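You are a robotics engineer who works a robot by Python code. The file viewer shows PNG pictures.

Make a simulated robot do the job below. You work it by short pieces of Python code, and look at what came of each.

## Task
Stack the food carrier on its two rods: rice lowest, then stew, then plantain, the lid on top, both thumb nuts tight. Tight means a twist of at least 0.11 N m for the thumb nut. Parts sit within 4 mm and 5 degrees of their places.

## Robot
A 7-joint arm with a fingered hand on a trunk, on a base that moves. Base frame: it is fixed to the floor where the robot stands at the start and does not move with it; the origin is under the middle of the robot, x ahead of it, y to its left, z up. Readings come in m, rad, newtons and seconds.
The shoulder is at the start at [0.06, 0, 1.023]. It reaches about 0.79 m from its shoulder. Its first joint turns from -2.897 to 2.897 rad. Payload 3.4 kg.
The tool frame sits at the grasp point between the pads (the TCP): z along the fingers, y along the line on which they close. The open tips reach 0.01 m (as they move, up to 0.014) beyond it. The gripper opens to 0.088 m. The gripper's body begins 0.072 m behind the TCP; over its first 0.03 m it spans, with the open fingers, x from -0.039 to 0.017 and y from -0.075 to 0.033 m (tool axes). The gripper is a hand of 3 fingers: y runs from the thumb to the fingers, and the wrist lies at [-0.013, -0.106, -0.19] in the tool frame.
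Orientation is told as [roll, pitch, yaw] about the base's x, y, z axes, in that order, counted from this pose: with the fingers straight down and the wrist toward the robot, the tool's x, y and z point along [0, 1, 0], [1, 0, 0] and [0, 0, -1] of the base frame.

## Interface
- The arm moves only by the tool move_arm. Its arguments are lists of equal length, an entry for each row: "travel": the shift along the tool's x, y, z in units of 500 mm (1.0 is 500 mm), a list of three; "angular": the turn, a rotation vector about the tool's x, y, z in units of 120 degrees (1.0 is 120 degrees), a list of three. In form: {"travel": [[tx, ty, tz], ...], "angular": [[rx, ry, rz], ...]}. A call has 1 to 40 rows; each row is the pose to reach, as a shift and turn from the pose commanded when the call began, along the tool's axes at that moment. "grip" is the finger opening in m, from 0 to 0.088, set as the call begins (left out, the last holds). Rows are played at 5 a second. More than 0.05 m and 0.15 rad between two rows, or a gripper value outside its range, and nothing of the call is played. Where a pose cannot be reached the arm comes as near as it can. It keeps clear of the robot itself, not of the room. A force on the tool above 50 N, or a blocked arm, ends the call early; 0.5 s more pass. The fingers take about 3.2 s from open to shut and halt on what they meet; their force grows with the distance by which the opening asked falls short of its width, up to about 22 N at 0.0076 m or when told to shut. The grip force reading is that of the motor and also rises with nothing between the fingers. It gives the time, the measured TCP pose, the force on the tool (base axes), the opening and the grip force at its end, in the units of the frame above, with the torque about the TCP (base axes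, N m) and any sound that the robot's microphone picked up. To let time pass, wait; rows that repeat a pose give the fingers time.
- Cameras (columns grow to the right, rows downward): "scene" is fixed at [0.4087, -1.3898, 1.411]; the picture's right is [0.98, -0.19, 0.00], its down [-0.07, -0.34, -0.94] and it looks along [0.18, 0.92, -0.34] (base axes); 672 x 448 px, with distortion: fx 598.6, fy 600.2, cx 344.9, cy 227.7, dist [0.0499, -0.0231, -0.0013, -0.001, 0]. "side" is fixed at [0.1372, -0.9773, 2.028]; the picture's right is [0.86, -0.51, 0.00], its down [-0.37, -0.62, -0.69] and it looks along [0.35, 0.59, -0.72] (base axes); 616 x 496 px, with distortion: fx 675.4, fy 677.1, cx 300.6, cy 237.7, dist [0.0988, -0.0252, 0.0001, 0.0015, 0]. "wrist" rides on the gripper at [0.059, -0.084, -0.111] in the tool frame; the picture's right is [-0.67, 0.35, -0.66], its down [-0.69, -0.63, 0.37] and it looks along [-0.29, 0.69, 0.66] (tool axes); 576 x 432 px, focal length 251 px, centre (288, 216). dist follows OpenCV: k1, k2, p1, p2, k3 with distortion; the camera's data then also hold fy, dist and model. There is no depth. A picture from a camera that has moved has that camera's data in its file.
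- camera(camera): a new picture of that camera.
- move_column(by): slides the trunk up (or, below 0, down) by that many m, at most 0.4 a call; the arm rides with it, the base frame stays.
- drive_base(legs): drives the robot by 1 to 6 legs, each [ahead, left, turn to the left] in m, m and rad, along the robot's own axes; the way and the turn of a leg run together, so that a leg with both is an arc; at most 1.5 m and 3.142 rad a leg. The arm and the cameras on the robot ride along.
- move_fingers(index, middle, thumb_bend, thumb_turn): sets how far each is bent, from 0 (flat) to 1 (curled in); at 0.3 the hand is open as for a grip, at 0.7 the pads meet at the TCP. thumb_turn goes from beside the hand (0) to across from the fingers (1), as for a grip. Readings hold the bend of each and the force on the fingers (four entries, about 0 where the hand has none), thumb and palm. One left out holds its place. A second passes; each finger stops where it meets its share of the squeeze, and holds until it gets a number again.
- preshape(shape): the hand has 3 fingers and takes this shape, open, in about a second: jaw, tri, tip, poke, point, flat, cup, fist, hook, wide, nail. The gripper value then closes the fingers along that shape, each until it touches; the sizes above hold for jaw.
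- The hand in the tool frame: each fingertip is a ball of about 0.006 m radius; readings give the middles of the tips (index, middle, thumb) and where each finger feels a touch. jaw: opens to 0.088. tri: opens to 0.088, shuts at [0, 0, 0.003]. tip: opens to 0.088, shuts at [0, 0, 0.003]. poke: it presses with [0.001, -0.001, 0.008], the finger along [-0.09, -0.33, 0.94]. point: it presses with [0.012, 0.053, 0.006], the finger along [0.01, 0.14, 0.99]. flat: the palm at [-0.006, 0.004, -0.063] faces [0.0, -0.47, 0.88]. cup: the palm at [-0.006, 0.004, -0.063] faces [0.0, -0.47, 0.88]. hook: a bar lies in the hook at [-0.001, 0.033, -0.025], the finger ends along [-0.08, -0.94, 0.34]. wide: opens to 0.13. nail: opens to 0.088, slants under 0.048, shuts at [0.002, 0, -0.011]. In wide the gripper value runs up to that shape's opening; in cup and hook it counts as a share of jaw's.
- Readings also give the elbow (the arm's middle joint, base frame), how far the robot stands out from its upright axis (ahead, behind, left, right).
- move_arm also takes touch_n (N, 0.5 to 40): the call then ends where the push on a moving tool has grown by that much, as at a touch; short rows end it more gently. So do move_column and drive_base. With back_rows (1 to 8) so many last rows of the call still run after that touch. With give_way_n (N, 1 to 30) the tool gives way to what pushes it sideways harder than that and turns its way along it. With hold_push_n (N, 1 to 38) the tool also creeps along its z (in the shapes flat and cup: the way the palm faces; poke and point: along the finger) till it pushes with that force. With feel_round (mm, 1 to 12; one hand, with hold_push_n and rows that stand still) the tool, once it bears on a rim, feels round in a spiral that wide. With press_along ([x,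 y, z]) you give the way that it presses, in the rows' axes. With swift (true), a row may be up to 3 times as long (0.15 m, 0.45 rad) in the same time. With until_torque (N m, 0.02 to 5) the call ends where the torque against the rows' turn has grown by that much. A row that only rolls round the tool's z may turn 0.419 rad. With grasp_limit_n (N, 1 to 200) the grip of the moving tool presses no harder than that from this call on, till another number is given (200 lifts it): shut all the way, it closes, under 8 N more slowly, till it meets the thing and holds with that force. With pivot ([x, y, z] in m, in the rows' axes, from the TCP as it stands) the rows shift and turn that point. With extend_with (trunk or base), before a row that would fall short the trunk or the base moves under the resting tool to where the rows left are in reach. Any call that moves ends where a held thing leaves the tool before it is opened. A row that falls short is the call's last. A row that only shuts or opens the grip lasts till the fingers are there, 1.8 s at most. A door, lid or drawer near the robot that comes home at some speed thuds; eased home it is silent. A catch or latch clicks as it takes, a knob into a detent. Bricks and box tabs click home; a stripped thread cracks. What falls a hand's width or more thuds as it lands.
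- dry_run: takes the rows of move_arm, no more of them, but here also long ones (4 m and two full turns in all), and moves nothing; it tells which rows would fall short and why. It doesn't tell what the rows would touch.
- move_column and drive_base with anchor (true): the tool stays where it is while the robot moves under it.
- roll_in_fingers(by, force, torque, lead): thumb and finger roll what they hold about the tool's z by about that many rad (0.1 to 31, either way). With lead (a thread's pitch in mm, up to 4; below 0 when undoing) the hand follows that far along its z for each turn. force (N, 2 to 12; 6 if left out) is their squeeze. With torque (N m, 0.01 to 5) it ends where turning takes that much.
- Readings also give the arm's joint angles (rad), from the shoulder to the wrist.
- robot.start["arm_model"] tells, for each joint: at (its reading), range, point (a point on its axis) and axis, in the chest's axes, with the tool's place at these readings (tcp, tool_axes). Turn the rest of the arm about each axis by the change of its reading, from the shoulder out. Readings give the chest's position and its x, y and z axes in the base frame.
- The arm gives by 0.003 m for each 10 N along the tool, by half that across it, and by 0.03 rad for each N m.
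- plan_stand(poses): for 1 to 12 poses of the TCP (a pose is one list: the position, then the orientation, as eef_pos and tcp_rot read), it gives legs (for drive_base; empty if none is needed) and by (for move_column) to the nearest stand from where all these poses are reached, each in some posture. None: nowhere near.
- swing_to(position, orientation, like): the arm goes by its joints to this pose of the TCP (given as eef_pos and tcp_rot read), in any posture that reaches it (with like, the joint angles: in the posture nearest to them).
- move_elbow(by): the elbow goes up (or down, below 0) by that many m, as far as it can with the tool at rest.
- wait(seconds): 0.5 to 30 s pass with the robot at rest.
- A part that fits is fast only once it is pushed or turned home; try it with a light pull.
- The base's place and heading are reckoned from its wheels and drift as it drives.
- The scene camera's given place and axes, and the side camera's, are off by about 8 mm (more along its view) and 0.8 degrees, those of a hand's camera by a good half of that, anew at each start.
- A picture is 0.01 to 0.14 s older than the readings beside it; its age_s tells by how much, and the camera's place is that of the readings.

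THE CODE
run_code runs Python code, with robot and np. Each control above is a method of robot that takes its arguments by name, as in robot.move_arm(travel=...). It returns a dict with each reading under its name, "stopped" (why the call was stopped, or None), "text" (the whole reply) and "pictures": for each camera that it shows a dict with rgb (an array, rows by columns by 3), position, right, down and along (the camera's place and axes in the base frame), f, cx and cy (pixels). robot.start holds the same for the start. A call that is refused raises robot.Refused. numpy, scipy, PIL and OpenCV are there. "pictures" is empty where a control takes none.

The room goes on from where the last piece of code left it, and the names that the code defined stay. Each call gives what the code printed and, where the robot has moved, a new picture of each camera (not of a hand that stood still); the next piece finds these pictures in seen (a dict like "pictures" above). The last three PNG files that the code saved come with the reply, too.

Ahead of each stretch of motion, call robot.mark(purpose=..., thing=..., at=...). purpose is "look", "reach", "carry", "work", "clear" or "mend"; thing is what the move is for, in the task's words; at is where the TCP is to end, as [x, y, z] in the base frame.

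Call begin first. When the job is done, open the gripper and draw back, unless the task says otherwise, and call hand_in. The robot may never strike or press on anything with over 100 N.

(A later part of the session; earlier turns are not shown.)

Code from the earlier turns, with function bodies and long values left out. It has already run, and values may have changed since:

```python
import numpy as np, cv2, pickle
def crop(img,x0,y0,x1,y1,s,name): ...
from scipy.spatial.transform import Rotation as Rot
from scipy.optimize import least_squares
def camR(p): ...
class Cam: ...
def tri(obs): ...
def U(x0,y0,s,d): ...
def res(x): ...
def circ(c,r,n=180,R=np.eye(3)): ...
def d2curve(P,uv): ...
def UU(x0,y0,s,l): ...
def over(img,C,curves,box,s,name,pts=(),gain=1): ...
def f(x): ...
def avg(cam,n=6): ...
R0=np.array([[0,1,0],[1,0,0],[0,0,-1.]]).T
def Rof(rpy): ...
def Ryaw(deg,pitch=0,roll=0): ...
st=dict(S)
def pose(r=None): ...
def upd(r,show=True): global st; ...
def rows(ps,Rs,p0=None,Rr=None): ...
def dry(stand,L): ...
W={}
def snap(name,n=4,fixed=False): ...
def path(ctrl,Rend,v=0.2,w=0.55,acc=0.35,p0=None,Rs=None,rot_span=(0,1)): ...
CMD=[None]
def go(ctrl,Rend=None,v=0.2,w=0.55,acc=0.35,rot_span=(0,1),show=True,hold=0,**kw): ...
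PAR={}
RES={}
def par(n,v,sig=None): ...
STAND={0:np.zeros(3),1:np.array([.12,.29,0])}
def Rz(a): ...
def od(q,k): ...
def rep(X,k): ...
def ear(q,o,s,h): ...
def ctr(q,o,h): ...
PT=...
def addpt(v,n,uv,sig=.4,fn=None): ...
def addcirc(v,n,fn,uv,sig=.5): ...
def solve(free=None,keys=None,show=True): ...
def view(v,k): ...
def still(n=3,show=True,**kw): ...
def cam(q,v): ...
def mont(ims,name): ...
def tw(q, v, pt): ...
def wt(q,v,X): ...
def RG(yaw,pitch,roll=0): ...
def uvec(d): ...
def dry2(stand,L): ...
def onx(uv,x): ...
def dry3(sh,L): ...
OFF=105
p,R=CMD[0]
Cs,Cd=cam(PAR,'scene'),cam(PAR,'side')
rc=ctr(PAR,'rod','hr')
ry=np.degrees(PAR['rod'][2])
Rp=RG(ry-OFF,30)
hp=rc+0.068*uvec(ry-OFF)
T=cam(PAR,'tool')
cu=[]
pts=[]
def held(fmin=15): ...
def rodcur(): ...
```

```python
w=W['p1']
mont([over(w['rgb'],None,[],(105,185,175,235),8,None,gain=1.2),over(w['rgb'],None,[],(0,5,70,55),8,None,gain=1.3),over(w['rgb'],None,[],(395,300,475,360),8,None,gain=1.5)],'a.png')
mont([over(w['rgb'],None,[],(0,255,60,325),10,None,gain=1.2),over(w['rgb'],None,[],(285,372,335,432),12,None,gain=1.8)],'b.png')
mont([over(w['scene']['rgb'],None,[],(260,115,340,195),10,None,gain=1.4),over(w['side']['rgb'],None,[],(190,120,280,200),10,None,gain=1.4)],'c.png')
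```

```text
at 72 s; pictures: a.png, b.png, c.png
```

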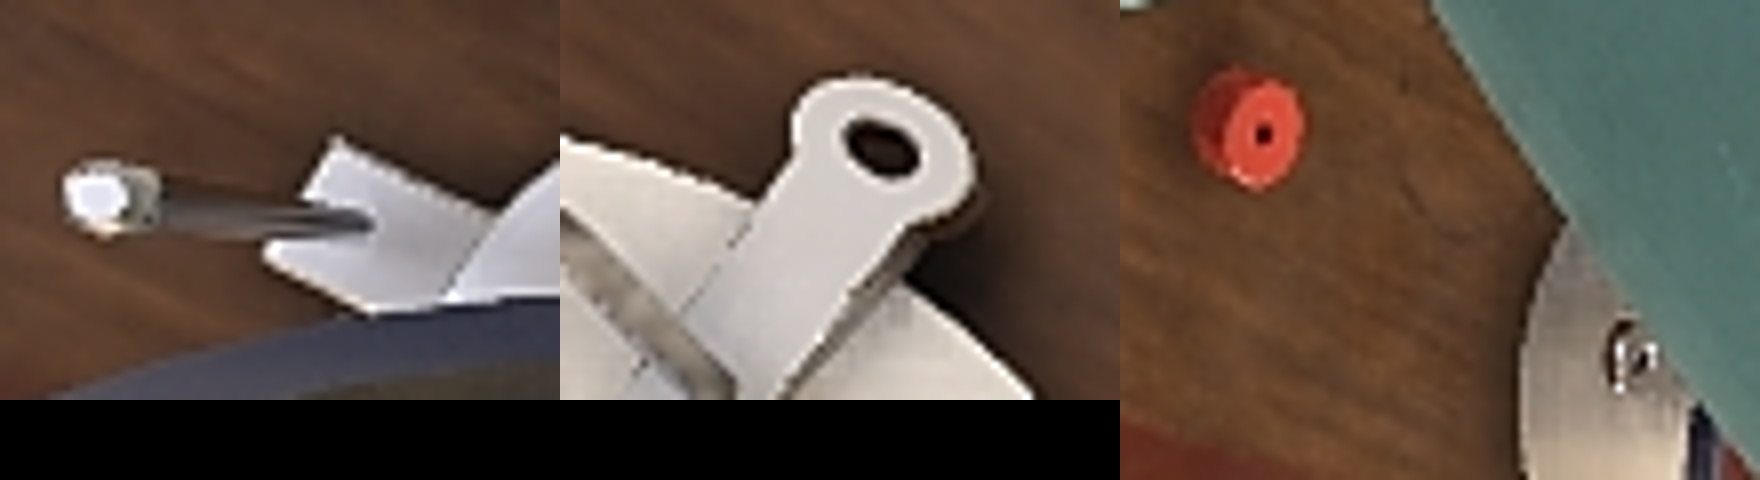

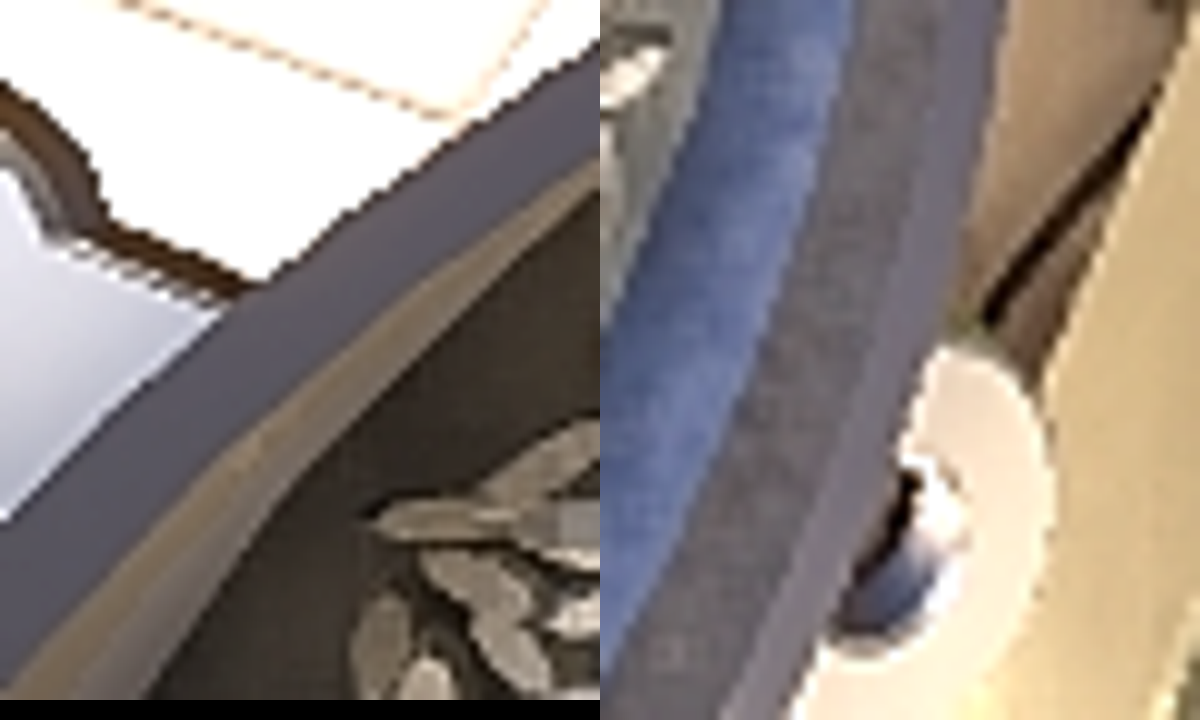

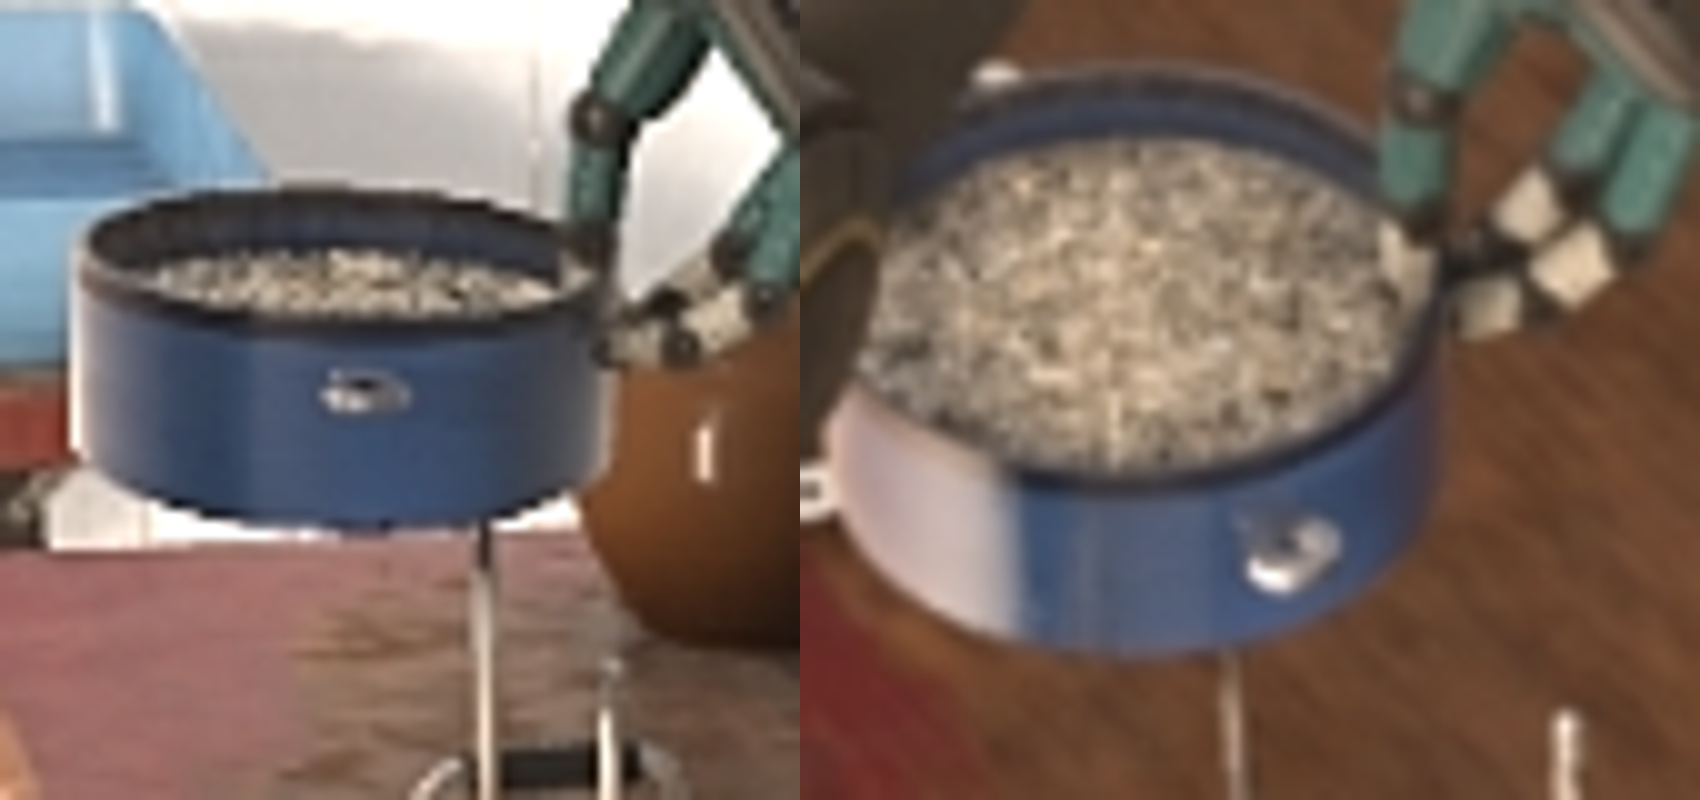

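```python
from scipy.ndimage import map_coordinates
C=cam(PAR,'r8'); ze=PAR['zt'][0]+PAR['he'][0]
def fitc(P):
    o=least_squares(lambda x:np.linalg.norm(P[:,:2]-x[:2],axis=1)-x[2],[*P[:,:2].mean(0),.005]); return o.x
print('ear',fitc(C.onz(UU(60,150,3.5,[(190,255),(265,195),(334,255),(210,215),(315,212),(205,295)]),ze)),'hole',fitc(C.onz(UU(60,150,3.5,[(235,254),(266,227),(297,255),(266,281)]),ze)),'tab',C.onz(UU(60,150,3.5,[(232,312),(241,344),(326,287),(333,318)]),ze))
RE,RH,WT=.0112,.0048,.008
def BR(b): return Rz(b[5])@Rot.from_rotvec([b[3],b[4],0]).as_matrix()
def Bp(b,P): return np.asarray(P)@BR(b).T+b[:3]
def bcur(q,n):
    a=q['a'][0];dz=q['H'][0]-q['he'][0]; s=1 if n[-1]=='L' else -1
    if n=='Ro': return circ([0,0,dz],q['Ro'],120)
    if n=='Ri': return circ([0,0,dz],q['Ri'],120)
    if n=='bot': return circ([0,0,-q['he'][0]],q['Rw'],120)
    if n=='food': return circ([0,0,q['hf'][0]-q['he'][0]],q['Ri']+.001,120)
    if n[:3]=='ear': return circ([s*a,0,0],RE,36)
    if n[:4]=='hole': return circ([s*a,0,0],RH,24)
    if n[:4]=='tabF': return np.array([[s*.06,-WT,0],[s*a,-WT,0]])
    if n[:4]=='tabN': return np.array([[s*.06,WT,0],[s*a,WT,0]])
def addb(v,b,n,uv,sig=.5): RES[v,b+n]=(v,lambda q,C,uv=np.array(uv,float):d2curve(C.proj(Bp(q[b],bcur(q,n))),uv)/sig)
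def addear(v,b,s,uv,sig=.35): addpt(v,b+'e%d'%s,uv,sig,fn=lambda q:Bp(q[b],[s*q['a'][0],0,-.001]))
def edges(img,P,rad=3,thr=6):
    """P: projected curve; returns edge points near it"""
    im=img.astype(float); t=np.gradient(P,axis=0); t/=np.linalg.norm(t,axis=1)[:,None]+1e-9; n=np.c_[-t[:,1],t[:,0]]; s=np.arange(-rad-1,rad+1.01,.25); out=[]
    for p,tt,nn in zip(P,t,n):
        if not(rad+2<p[0]<img.shape[1]-rad-2 and rad+2<p[1]<img.shape[0]-rad-2): out.append([np.nan]*2); continue
        G=p[None,None]+s[:,None,None]*nn+np.array([-1,0,1])[None,:,None]*tt-0.5
        pr=np.stack([map_coordinates(im[...,c],[G[...,1],G[...,0]],order=1).mean(1) for c in range(3)],1)
        g=np.linalg.norm(pr[6:]-pr[:-6],axis=1); ss=s[3:-3]; i=(g*np.exp(-ss**2/(2*rad**2))).argmax()
        if g[i]<thr or i<2 or i>len(g)-3: out.append([np.nan]*2); continue
        ww=g[i-2:i+3]**4; out.append(p+nn*(ww@ss[i-2:i+3])/ww.sum())
    return np.array(out)
def autorim(v,b,rad=3):
    C=cam(PAR,v); P=C.proj(Bp(PAR[b],bcur(PAR,'Ro'))); E=edges(W[v]['rgb'],P,rad)
    ok=~np.isnan(E[:,0])&~((P[:,0]>262)&(P[:,1]<325))&~((P[:,0]>120)&(P[:,0]<255)&(P[:,1]<300)); addb(v,b,'Ro',E[ok],.7); return E[ok]
def bshow(v,b,name,box=(0,170,380,432),s=3,gain=1.4):
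    return over(W[v]['rgb'],cam(PAR,v),[Bp(PAR[b],bcur(PAR,n)) for n in('Ro','Ri','earL','earR','holeL','holeR','tabFL','tabNL')],box,s,name,[PT[k](PAR) for k in('Lt','Lb','Rt','Rb')],gain)
def brep(b):
    B=PAR[b];a=PAR['a'][0]; print('tilt/yaw deg',np.degrees(B[3:]),'rod yaw',np.degrees(PAR['rod'][2]),'\n L ear-tip mm',1e3*(Bp(B,[a,0,0])-PT['Lt'](PAR)),'R',1e3*(Bp(B,[-a,0,0])-PT['Rt'](PAR)))
par('B1',[.566,.093,1.09,0,0,1.58])
addpt('p1','Lt',UU(105,185,8,(100,198)));addpt('p1','Lb',UU(105,185,8,(358,223)),.5);addpt('p1','lidF',UU(0,5,8,(322,150)),.6);addpt('p1','n2',UU(395,300,8,(144,134)));addpt('p1','n1',UU(0,170,3,(1008,498)));addpt('p1','sL',UU(395,300,8,(516,358)),.6)
addb('p1','B1','Ro',UU(0,170,3,[(2,412),(80,341),(197,257),(370,186),(750,192),(955,450),(964,560),(937,695),(905,780)]),.7)
addb('p1','B1','Ri',UU(0,170,3,[(330,228),(560,178),(700,200),(790,245)]),.7)
addb('p1','B1','tabFL',UU(0,255,10,[(75,245),(140,278),(210,310)]))
addb('p1','B1','earL',UU(0,255,10,[(10,168),(42,220)]),.8)
addb('p1','B1','earR',UU(285,372,12,[(350,345),(420,388),(457,500),(440,590),(405,660)]))
addb('p1','B1','holeR',UU(285,372,12,[(320,457),(368,520),(330,625),(265,660)]),.7)
addear('scene','B1',-1,UU(260,115,10,(366,392)));addear('side','B1',-1,UU(190,120,10,(494,553)))
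addb('scene','B1','bot',UU(260,115,10,[(170,505),(340,530),(520,513)]),.6);addb('side','B1','bot',UU(190,120,10,[(130,612),(320,659),(480,632),(600,550)]),.6)
solve(free=['B1','od2','e_p1'],keys=[k for k in RES if k[0]=='p1' or 'B1' in k[1]],show=False); autorim('p1','B1')
solve(show=['wrist','od2','rod','a','hr','zt','B1','n1','n2','stew','plan']); brep('B1'); bshow('p1','B1','a.png')
```

```text
ear [0.5517 0.7295 0.01  ] hole [0.5519 0.7297 0.0043] tab [[0.5457 0.7215 0.8743]
 [0.546  0.7163 0.8743]
 [0.5591 0.7227 0.8743]
 [0.5591 0.7174 0.8743]]
cost 28.2 n 59 bad {('p1', 'B1earR'): [-3.7, -2.6, -0.2, 0.1, -0.5]}
cost 103.1 n 444 bad {('r1', 'Ri'): [0.4, -0.5, -0.3, 1.5, -3.3, -0.7, 0.1], ('r7', 'bot'): [-0.5, -0.1, 1.0, 3.3, -0.6], ('r5', 'Ro'): [-0.7, 0.3, 0.7, -0.9, -3.1, 0.2, -0.3, -0.3, -0.1, 0.1, 1.0], ('p1', 'B1Ro'): [-0.4, 4.1, -0.3, 0.3, -0.0, 0.1, -0.0, -0.1, 0.1, -0.4, 0.2, 0.9, 0.2, 0.2, 0.2, -0.6, 0.9, 1.1, 1.0, 0.9, 1.7, 0.2, -0.2, -0.4, -0.7, -1.2, -1.5], ('p1', 'B1earR'): [-3.2, -2.3, -0.3, -0.3, -0.9]}
wrist [-0.0015  0.0012  0.0078  0.0032  0.0012 -0.0029] +- [0.0006 0.0006 0.0009 0.002  0.0017 0.0018]
od2 [0.     0.0023 0.0013] +- [0.0015 0.0016 0.0029]
rod [0.6172 0.0931 1.6209] +- [0.0012 0.0011 0.004 ]
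a [0.0836] +- [0.0003]
hr [0.1836] +- [0.0007]
zt [0.8341] +- [0.0011]
B1 [ 0.5683  0.1031  1.0934  0.06   -0.064   1.5142] +- [0.0012 0.0011 0.0011 0.0125 0.0053 0.0038]
n1 [ 0.5801 -0.183 ] +- [0.0013 0.0014]
n2 [ 0.6814 -0.3398] +- [0.0016 0.0018]
stew [ 0.6901 -0.5452  1.6975] +- [0.0018 0.0022 0.006 ]
plan [ 0.7694 -0.1777  0.2484] +- [0.0015 0.0016 0.0075]
tilt/yaw deg [ 3.4385 -3.6682 86.7556] rod yaw 92.87315262785744 
 L ear-tip mm [-39.8134   9.8045  81.0259] R [-57.9506  10.2222  70.3396]
at 72 s; pictures: a.png
```

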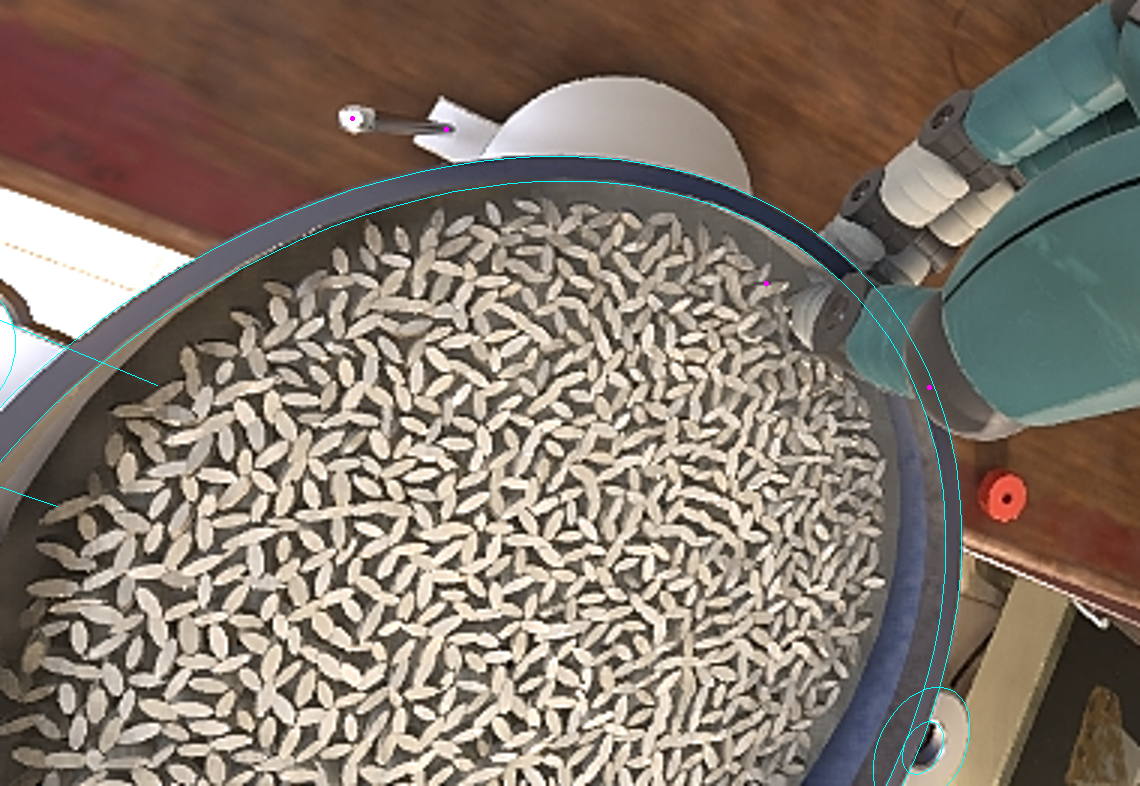

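```python
RE,RH,WT=.0100,.0044,.0066
solve(show=['wrist','od2','rod','a','hr','zt','B1']); brep('B1')
def target(v,b,d,stand=2):
    """commanded TCP pose that puts the held part level, ears at rod tips + d"""
    B=PAR[b]; Rg=Rz(PAR['rod'][2]+np.pi*round((B[5]-PAR['rod'][2])/np.pi)); cg=ctr(PAR,'rod','hr')+d
    dR=Rg@BR(B).T; t=tw(PAR,v,[0,0,0]); t2=cg+dR@(t-B[:3]); Ro,_=od(PAR,stand)
    p0,Rs=W[v]['cmd']; return p0+Ro.T@(t2-t),Ro.T@dR@Ro@Rs
_snap=snap
def snap(name,n=4,fixed=False):
    p=_snap(name,n,fixed); p['cmd']=CMD[0] if CMD[0] is not None else pose(); return p
W['p1']['cmd']=pose()
pt,Rt=target('p1','B1',np.array([-.015,0,.016])); p0,_=pose(); print(pt,Rot.from_matrix(Rt@R0.T).as_euler('xyz',degrees=True))
go([(p0[0]*.4+pt[0]*.6,pt[1],p0[2]-.012),pt],Rt,v=0.04,w=0.2,rot_span=(0,.6),hold=2)
snap('p2',fixed=True); view('p2',2)
def carryb(b0,v0,b1,v1):
    C0,C1=cam(PAR,v0),cam(PAR,v1); dR=C1.R@C0.R.T; B=PAR[b0]; R=dR@BR(B); y=np.arctan2(R[1,0],R[0,0]); rv=Rot.from_matrix(Rz(y).T@R).as_rotvec()
    par(b1,[*(C1.t+dR@(B[:3]-C0.t)),rv[0],rv[1],y])
carryb('B1','p1','B2','p2'); bshow('p2','B2','a.png'); brep('B2')
def zooms(v):
    w=W[v]
    mont([over(w['rgb'],None,[],(0,255,60,335),9,None,gain=1.2),over(w['rgb'],None,[],(290,352,345,432),9,None,gain=1.8)],'b.png')
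    mont([over(w['scene']['rgb'],None,[],(275,135,355,215),10,None,gain=1.4),over(w['side']['rgb'],None,[],(205,135,295,215),10,None,gain=1.4)],'c.png')
zooms('p2')
```

```text
cost 90.8 n 444 bad {('r1', 'Ri'): [0.6, -0.3, -0.1, 1.8, -3.0, -0.5, 0.3], ('r7', 'bot'): [-0.5, -0.1, 1.0, 3.2, -0.6], ('r5', 'Ro'): [-0.6, 0.5, 0.9, -0.8, -3.1, 0.3, -0.3, -0.3, -0.0, 0.0, 1.0], ('p1', 'B1Ro'): [-0.2, 4.2, -0.3, 0.2, -0.1, -0.1, -0.2, -0.4, -0.1, -0.6, -0.1, 0.7, -0.1, 0.0, 0.1, -0.6, -0.1, 0.2, 0.2, 0.2, 1.1, -0.2, -0.3, -0.3, -0.2, -0.3, -0.2]}
wrist [-0.0014  0.0011  0.0081  0.0032  0.0006 -0.0027] +- [0.0006 0.0006 0.0009 0.002  0.0017 0.0018]
od2 [-0.0005  0.0022  0.0013] +- [0.0015 0.0016 0.0029]
rod [0.6169 0.093  1.6213] +- [0.0012 0.0011 0.0039]
a [0.0835] +- [0.0003]
hr [0.1832] +- [0.0007]
zt [0.8347] +- [0.0011]
B1 [ 0.5683  0.103   1.0918  0.0437 -0.0388  1.5183] +- [0.0012 0.0011 0.001  0.0118 0.0052 0.0035]
tilt/yaw deg [ 2.5057 -2.2226 86.9928] rod yaw 92.89599767287574 
 L ear-tip mm [-39.9568   9.9647  77.1507] R [-57.2813  10.1142  70.6795]
[0.6679 0.0758 1.0346] [-2.0215 27.2957 -7.2725]
{'stopped': None, 'clock': 75.0, 'eef_pos': [0.6699, 0.0777, 1.0357], 'tcp_rot': [-0.032, 0.479, -0.127], 'ft_force': [0.0, -0.5, -4.7], 'wrist_torque': [-0.06, -0.27, 0.06], 'gripper_width': 0.0022, 'gripper_force': 21.9, 'finger forces': [12.8, 11.9, 0.1, 0.0, 26.0, 0.0], 'fingertips': [[0.0046, 0.0049, 0.0029], [-0.0075, 0.0059, 0.0031], [0.0002, -0.0064, 0.0025]]}
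  extra {'mean force': [0.08, -0.15, -4.1], 'touch': [[0.0041, 0.0022, 0.0041], [-0.0042, 0.004, 0.0076], [0.0011, -0.0069, -0.0052]], "joints allow a turn about the tool's z of": [0.873, -1.92]}
tilt/yaw deg [ 0.2367 -0.2352 92.8353] rod yaw 92.89599767287574 
 L ear-tip mm [-15.1347   2.4402  17.0408] R [-15.3127   2.4327  16.3558]
at 75 s; pictures: scene, wrist, side, a.png, b.png, c.png
```

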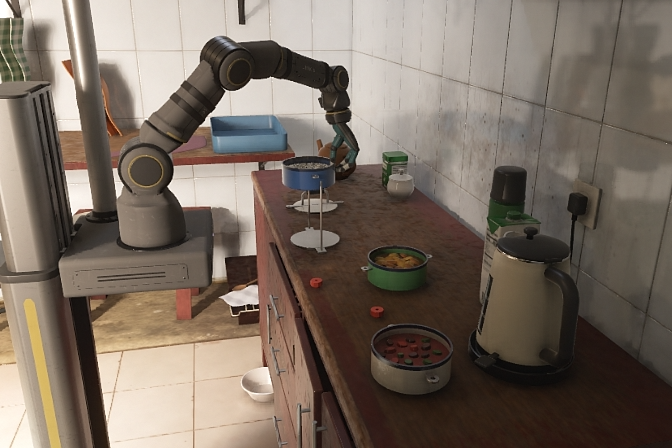

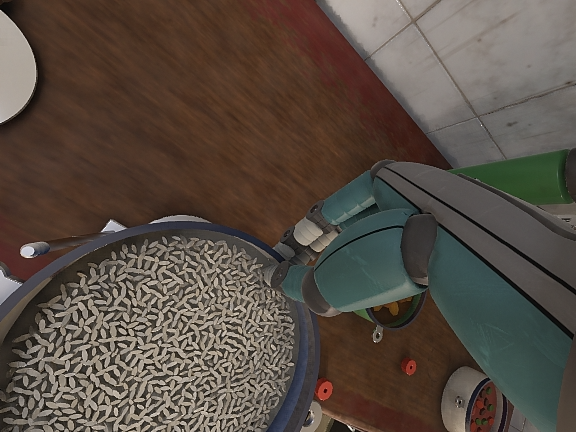

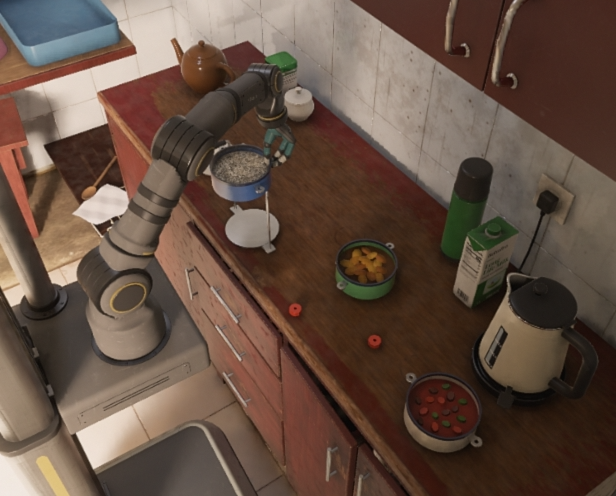

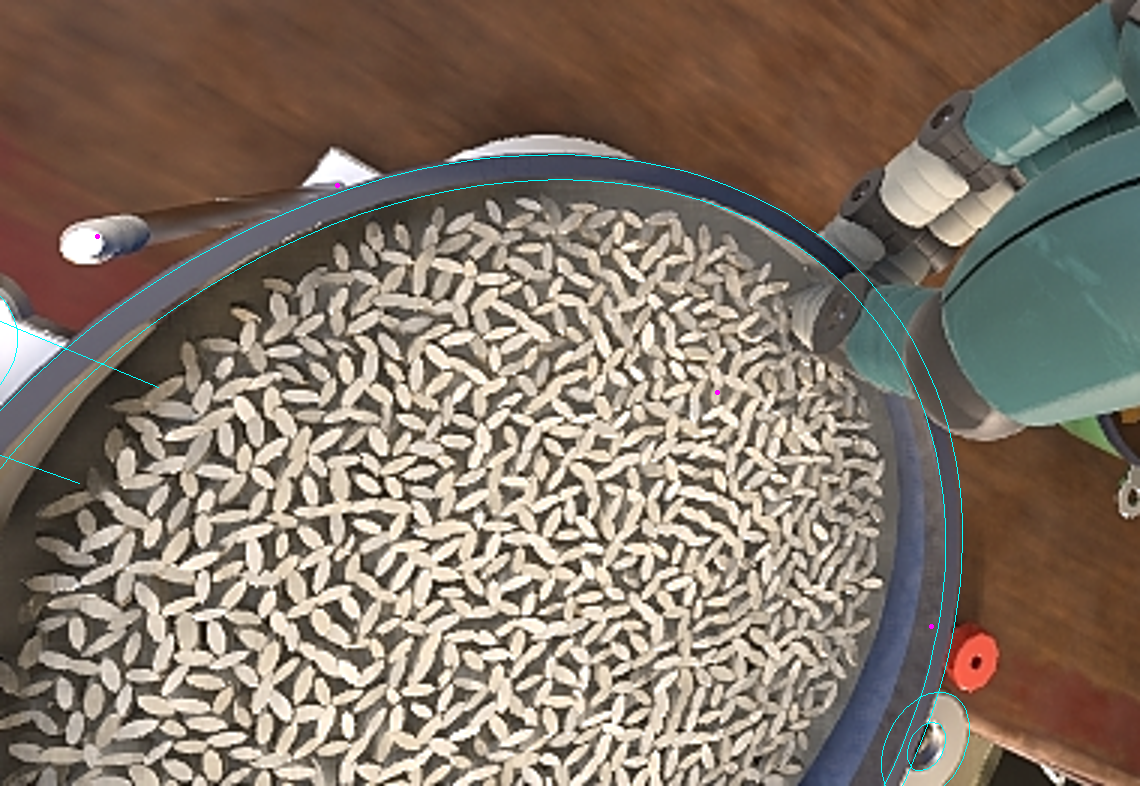

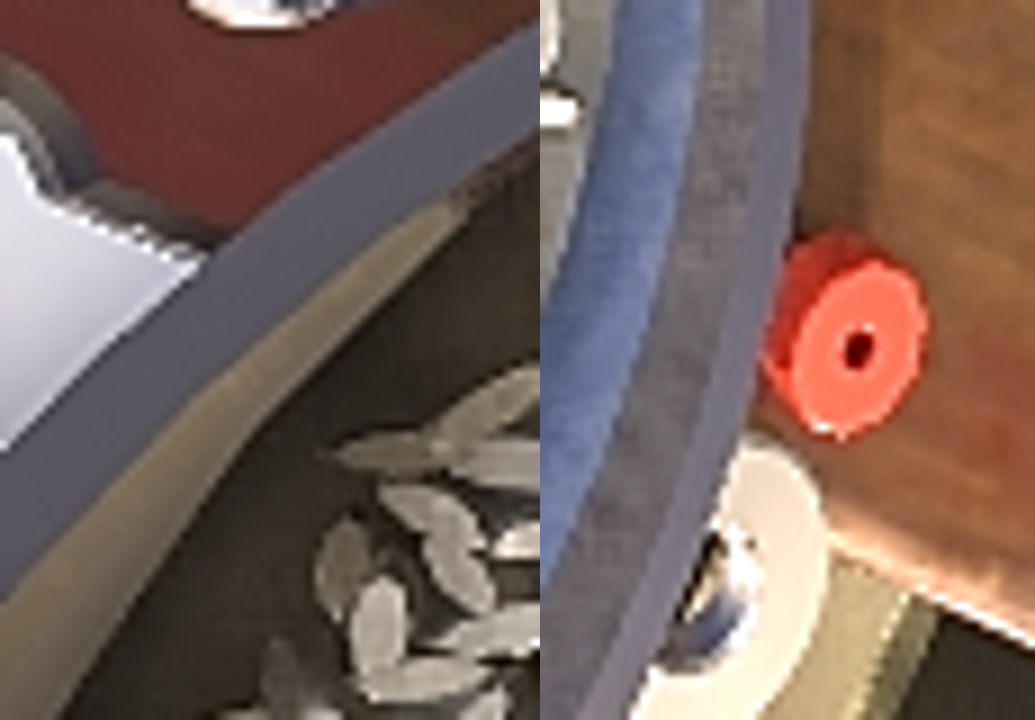

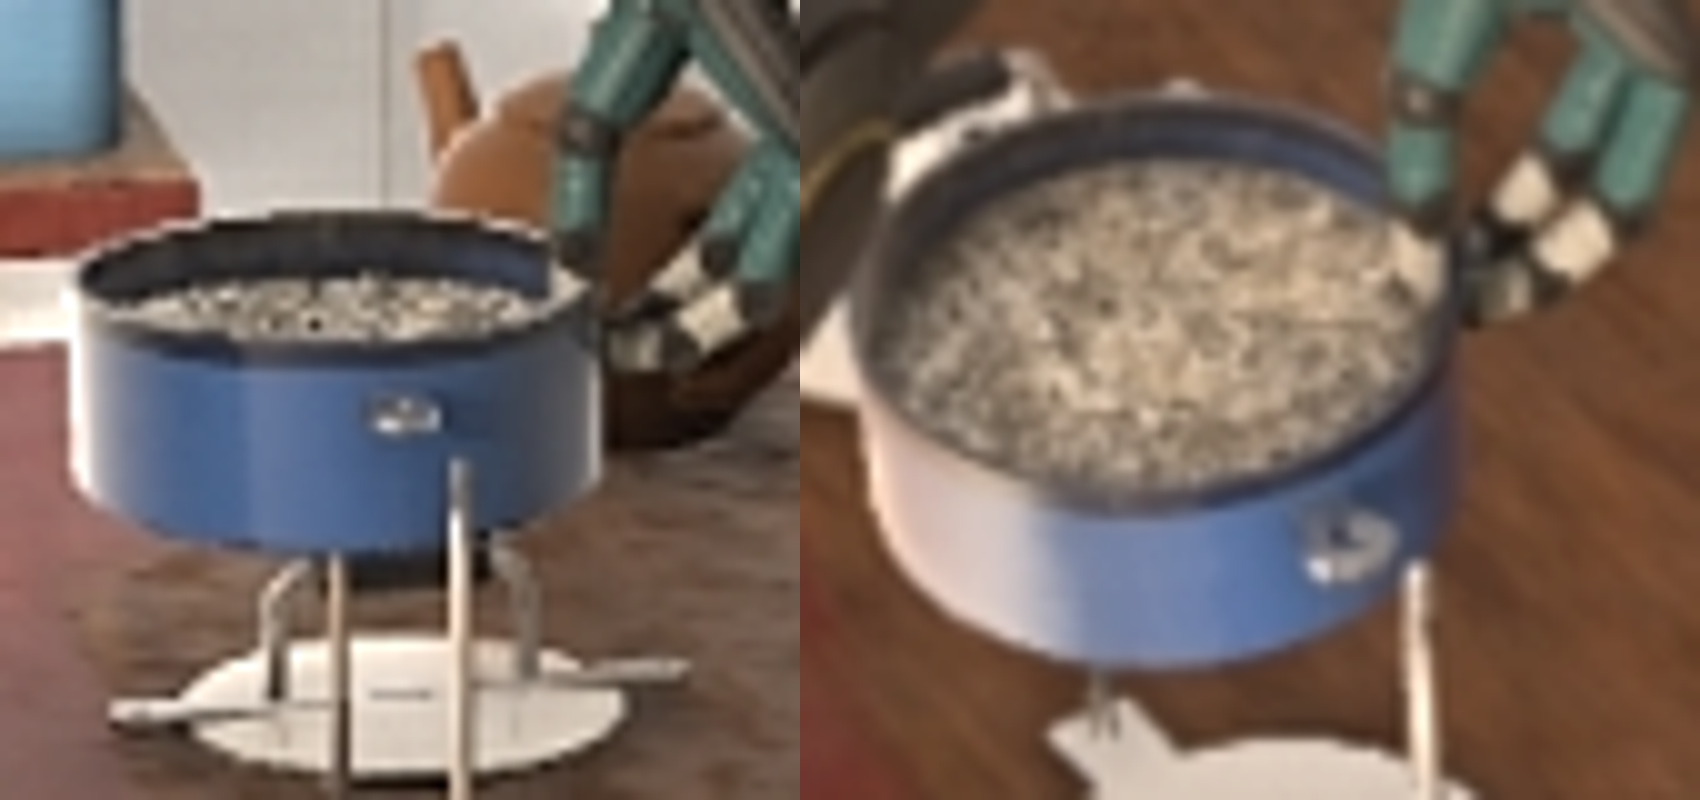

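```python
w=W['p2']
addpt('scene','Rt',UU(275,135,10,(461,463)),.3);addpt('side','Rt',UU(205,135,10,(615,570)),.3)
addpt('p2','Lt',UU(0,170,3,(82,245)),.4);addpt('p2','n1',UU(290,352,9,(318,350)))
addb('p2','B2','tabFL',UU(0,255,9,[(65,208),(130,238),(195,266)]))
addb('p2','B2','earL',UU(0,255,9,[(12,132),(38,182)]),.8)
addb('p2','B2','earR',UU(290,352,9,[(215,446),(268,480),(290,555),(275,630),(228,705)]))
addb('p2','B2','holeR',UU(290,352,9,[(188,526),(222,575),(195,645),(145,674)]),.7)
addear('scene','B2',-1,UU(275,135,10,(403,414)));addear('side','B2',-1,UU(205,135,10,(552,543)))
addb('scene','B2','bot',UU(275,135,10,[(150,530),(300,556),(520,535)]),.6);addb('side','B2','bot',UU(205,135,10,[(150,608),(360,668),(520,640)]),.6)
addb('scene','B2','Ro',UU(275,135,10,[(150,236),(340,211),(480,226)]),.6);addb('side','B2','Ro',UU(205,135,10,[(170,140),(350,92),(520,135)]),.6)
autorim('p2','B2')
solve(show=['wrist','od2','rod','a','hr','zt','B2']); brep('B2')
C=cam(PAR,'p2')
mont([over(w['rgb'],C,[circ(PT['Lt'](PAR),.003)],(10,230,70,270),12,None,gain=1.1),over(w['rgb'],C,[],(365,320,475,415),8,None,[PT[k](PAR) for k in('n2','gN','sL')],gain=1.5)],'b.png')
bshow('p2','B2','a.png')
```

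```text
cost 119.0 n 510 bad {('r1', 'Ri'): [0.6, -0.3, -0.1, 1.7, -3.1, -0.5, 0.2], ('r7', 'bot'): [-0.5, -0.1, 1.0, 3.3, -0.5], ('r5', 'Ro'): [-0.6, 0.4, 0.8, -0.9, -3.2, 0.3, -0.3, -0.4, -0.1, 0.0, 1.0], ('p1', 'B1Ro'): [-0.3, 4.1, -0.4, 0.1, -0.2, -0.2, -0.3, -0.4, -0.1, -0.6, -0.1, 0.7, -0.0, 0.0, 0.1, -0.6, -0.0, 0.2, 0.2, 0.2, 1.1, -0.2, -0.3, -0.3, -0.2, -0.3, -0.2], ('side', 'B2Ro'): [-0.1, -0.1, -3.2], ('p2', 'B2Ro'): [-0.6, 2.1, -0.3, 1.5, 4.9, -0.0, -0.1, 0.0, -0.0, -0.2, -0.2, -0.2, 0.1, -0.2, -0.3, -0.4, 1.5, 0.5, 0.0, -0.1, -0.1, 0.1, -0.3, -0.0, -0.5, -0.4]}
wrist [-0.0014  0.001   0.0084  0.0027  0.0009 -0.0026] +- [0.0006 0.0006 0.0009 0.0019 0.0017 0.0018]
od2 [0.     0.0019 0.0014] +- [0.0014 0.0015 0.0027]
rod [0.6169 0.0926 1.621 ] +- [0.0012 0.0011 0.0038]
a [0.0834] +- [0.0003]
hr [0.1843] +- [0.0007]
zt [0.8344] +- [0.0011]
B2 [ 0.603   0.0953  1.0334 -0.0007 -0.0007  1.616 ] +- [0.0012 0.0011 0.001  0.0124 0.005  0.0037]
tilt/yaw deg [-0.038  -0.0409 92.5903] rod yaw 92.87665648242853 
 L ear-tip mm [-13.4831   2.7011  14.8348] R [-14.3157   2.6614  14.7158]
at 75 s; pictures: b.png, a.png
```

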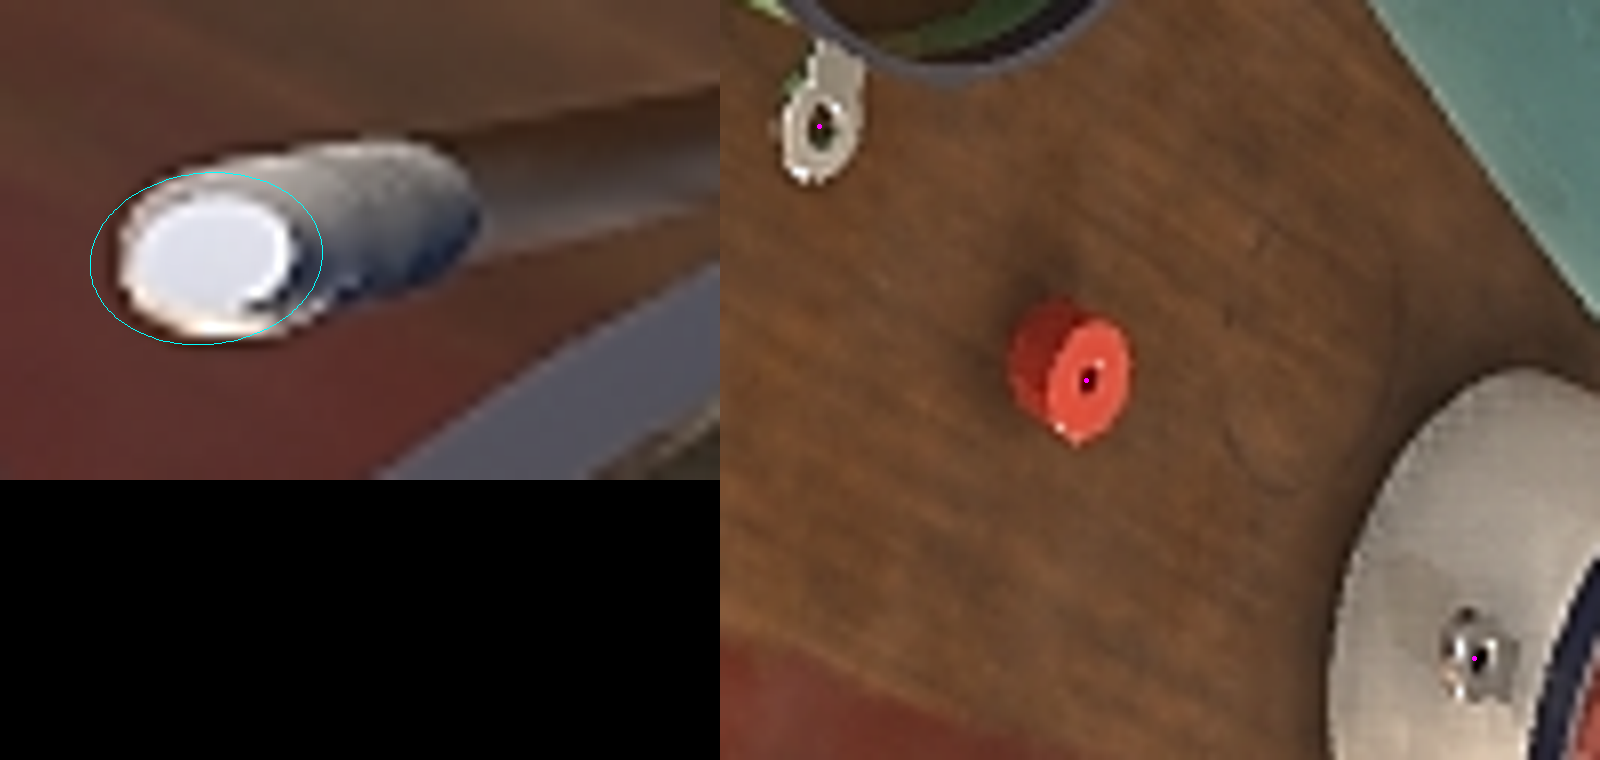

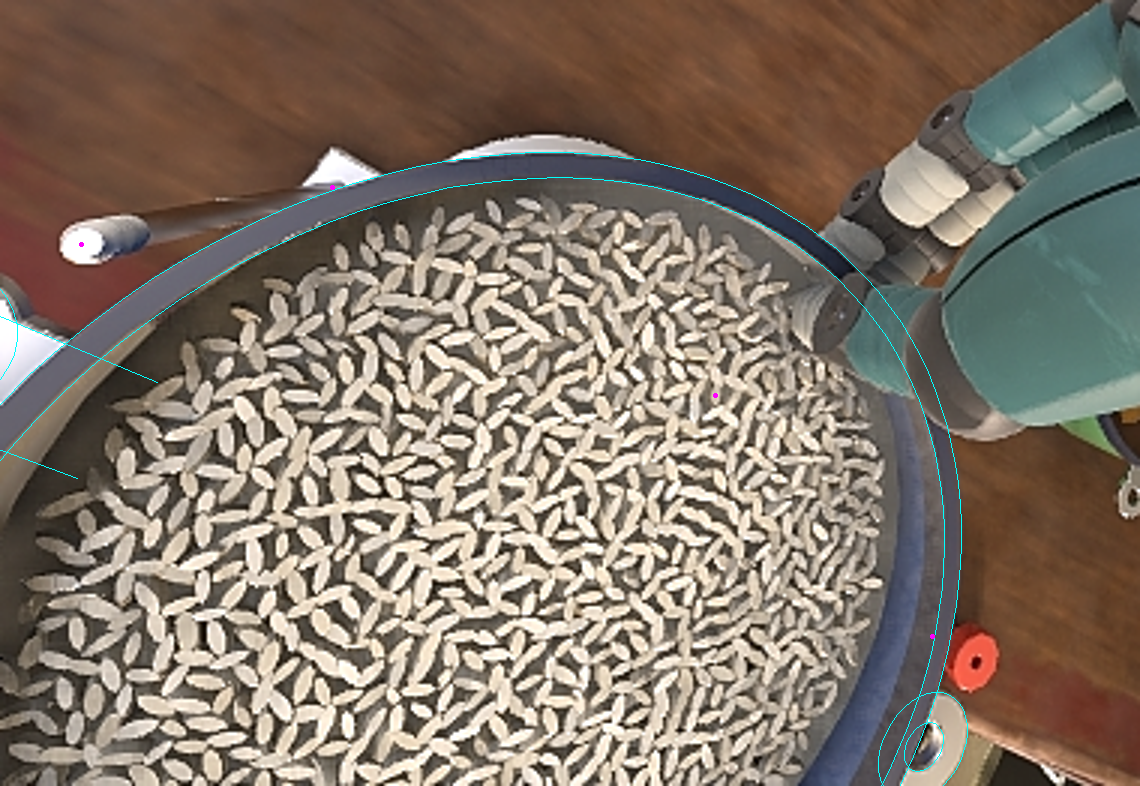

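```python
addpt('p2','n2',UU(365,320,8,(368,380)));addpt('p2','gN',UU(365,320,8,(102,126)));addpt('p2','sL',UU(365,320,8,(755,660)),.6)
pt,Rt=target('p2','B2',np.array([0,0,.007])); p0,_=CMD[0]
go([(pt[0],pt[1],p0[2]-.002),pt],Rt,v=0.02,hold=2)
snap('p3',fixed=True); view('p3',2); carryb('B2','p2','B3','p3'); brep('B3'); zooms('p3')
def rodlines(C,k='L',r=.0025,z0=0,z1=1):
    a,b=PT[k+'t'](PAR),PT[k+'b'](PAR); n=np.cross(a-C.t,[0,0,1]); n/=np.linalg.norm(n); a,b=a+(b-a)*z0,a+(b-a)*z1
    return [[a+s*r*n,b+s*r*n] for s in(1,-1)]
C=cam(PAR,'p3'); over(W['p3']['rgb'],C,rodlines(C),(0,210,130,320),8,'a.png',gain=1.6)
```

```text
{'stopped': None, 'clock': 77.1, 'eef_pos': [0.682, 0.0738, 1.0261], 'tcp_rot': [-0.035, 0.473, -0.122], 'ft_force': [0.2, 0.6, -4.6], 'wrist_torque': [-0.08, -0.32, -0.04], 'gripper_width': 0.0022, 'gripper_force': 22.0, 'finger forces': [12.5, 12.5, 0.0, 0.1, 26.4, 0.0], 'fingertips': [[0.0053, 0.0046, 0.0028], [-0.0067, 0.0076, 0.0029], [0.0009, -0.0059, 0.0016]]}
  extra {'mean force': [0.35, 0.26, -4.18], 'touch': [[0.0049, 0.0019, 0.004], [-0.0035, 0.0042, 0.0086], [0.001, -0.0067, -0.0035]], "joints allow a turn about the tool's z of": [0.873, -1.745]}
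tilt/yaw deg [-0.4816  0.2824 93.0055] rod yaw 92.87665648242853 
 L ear-tip mm [-1.5072 -0.4175  6.4368] R [-1.1363 -0.3965  7.2587]
at 77 s; pictures: scene, wrist, side, b.png, c.png, a.png
```

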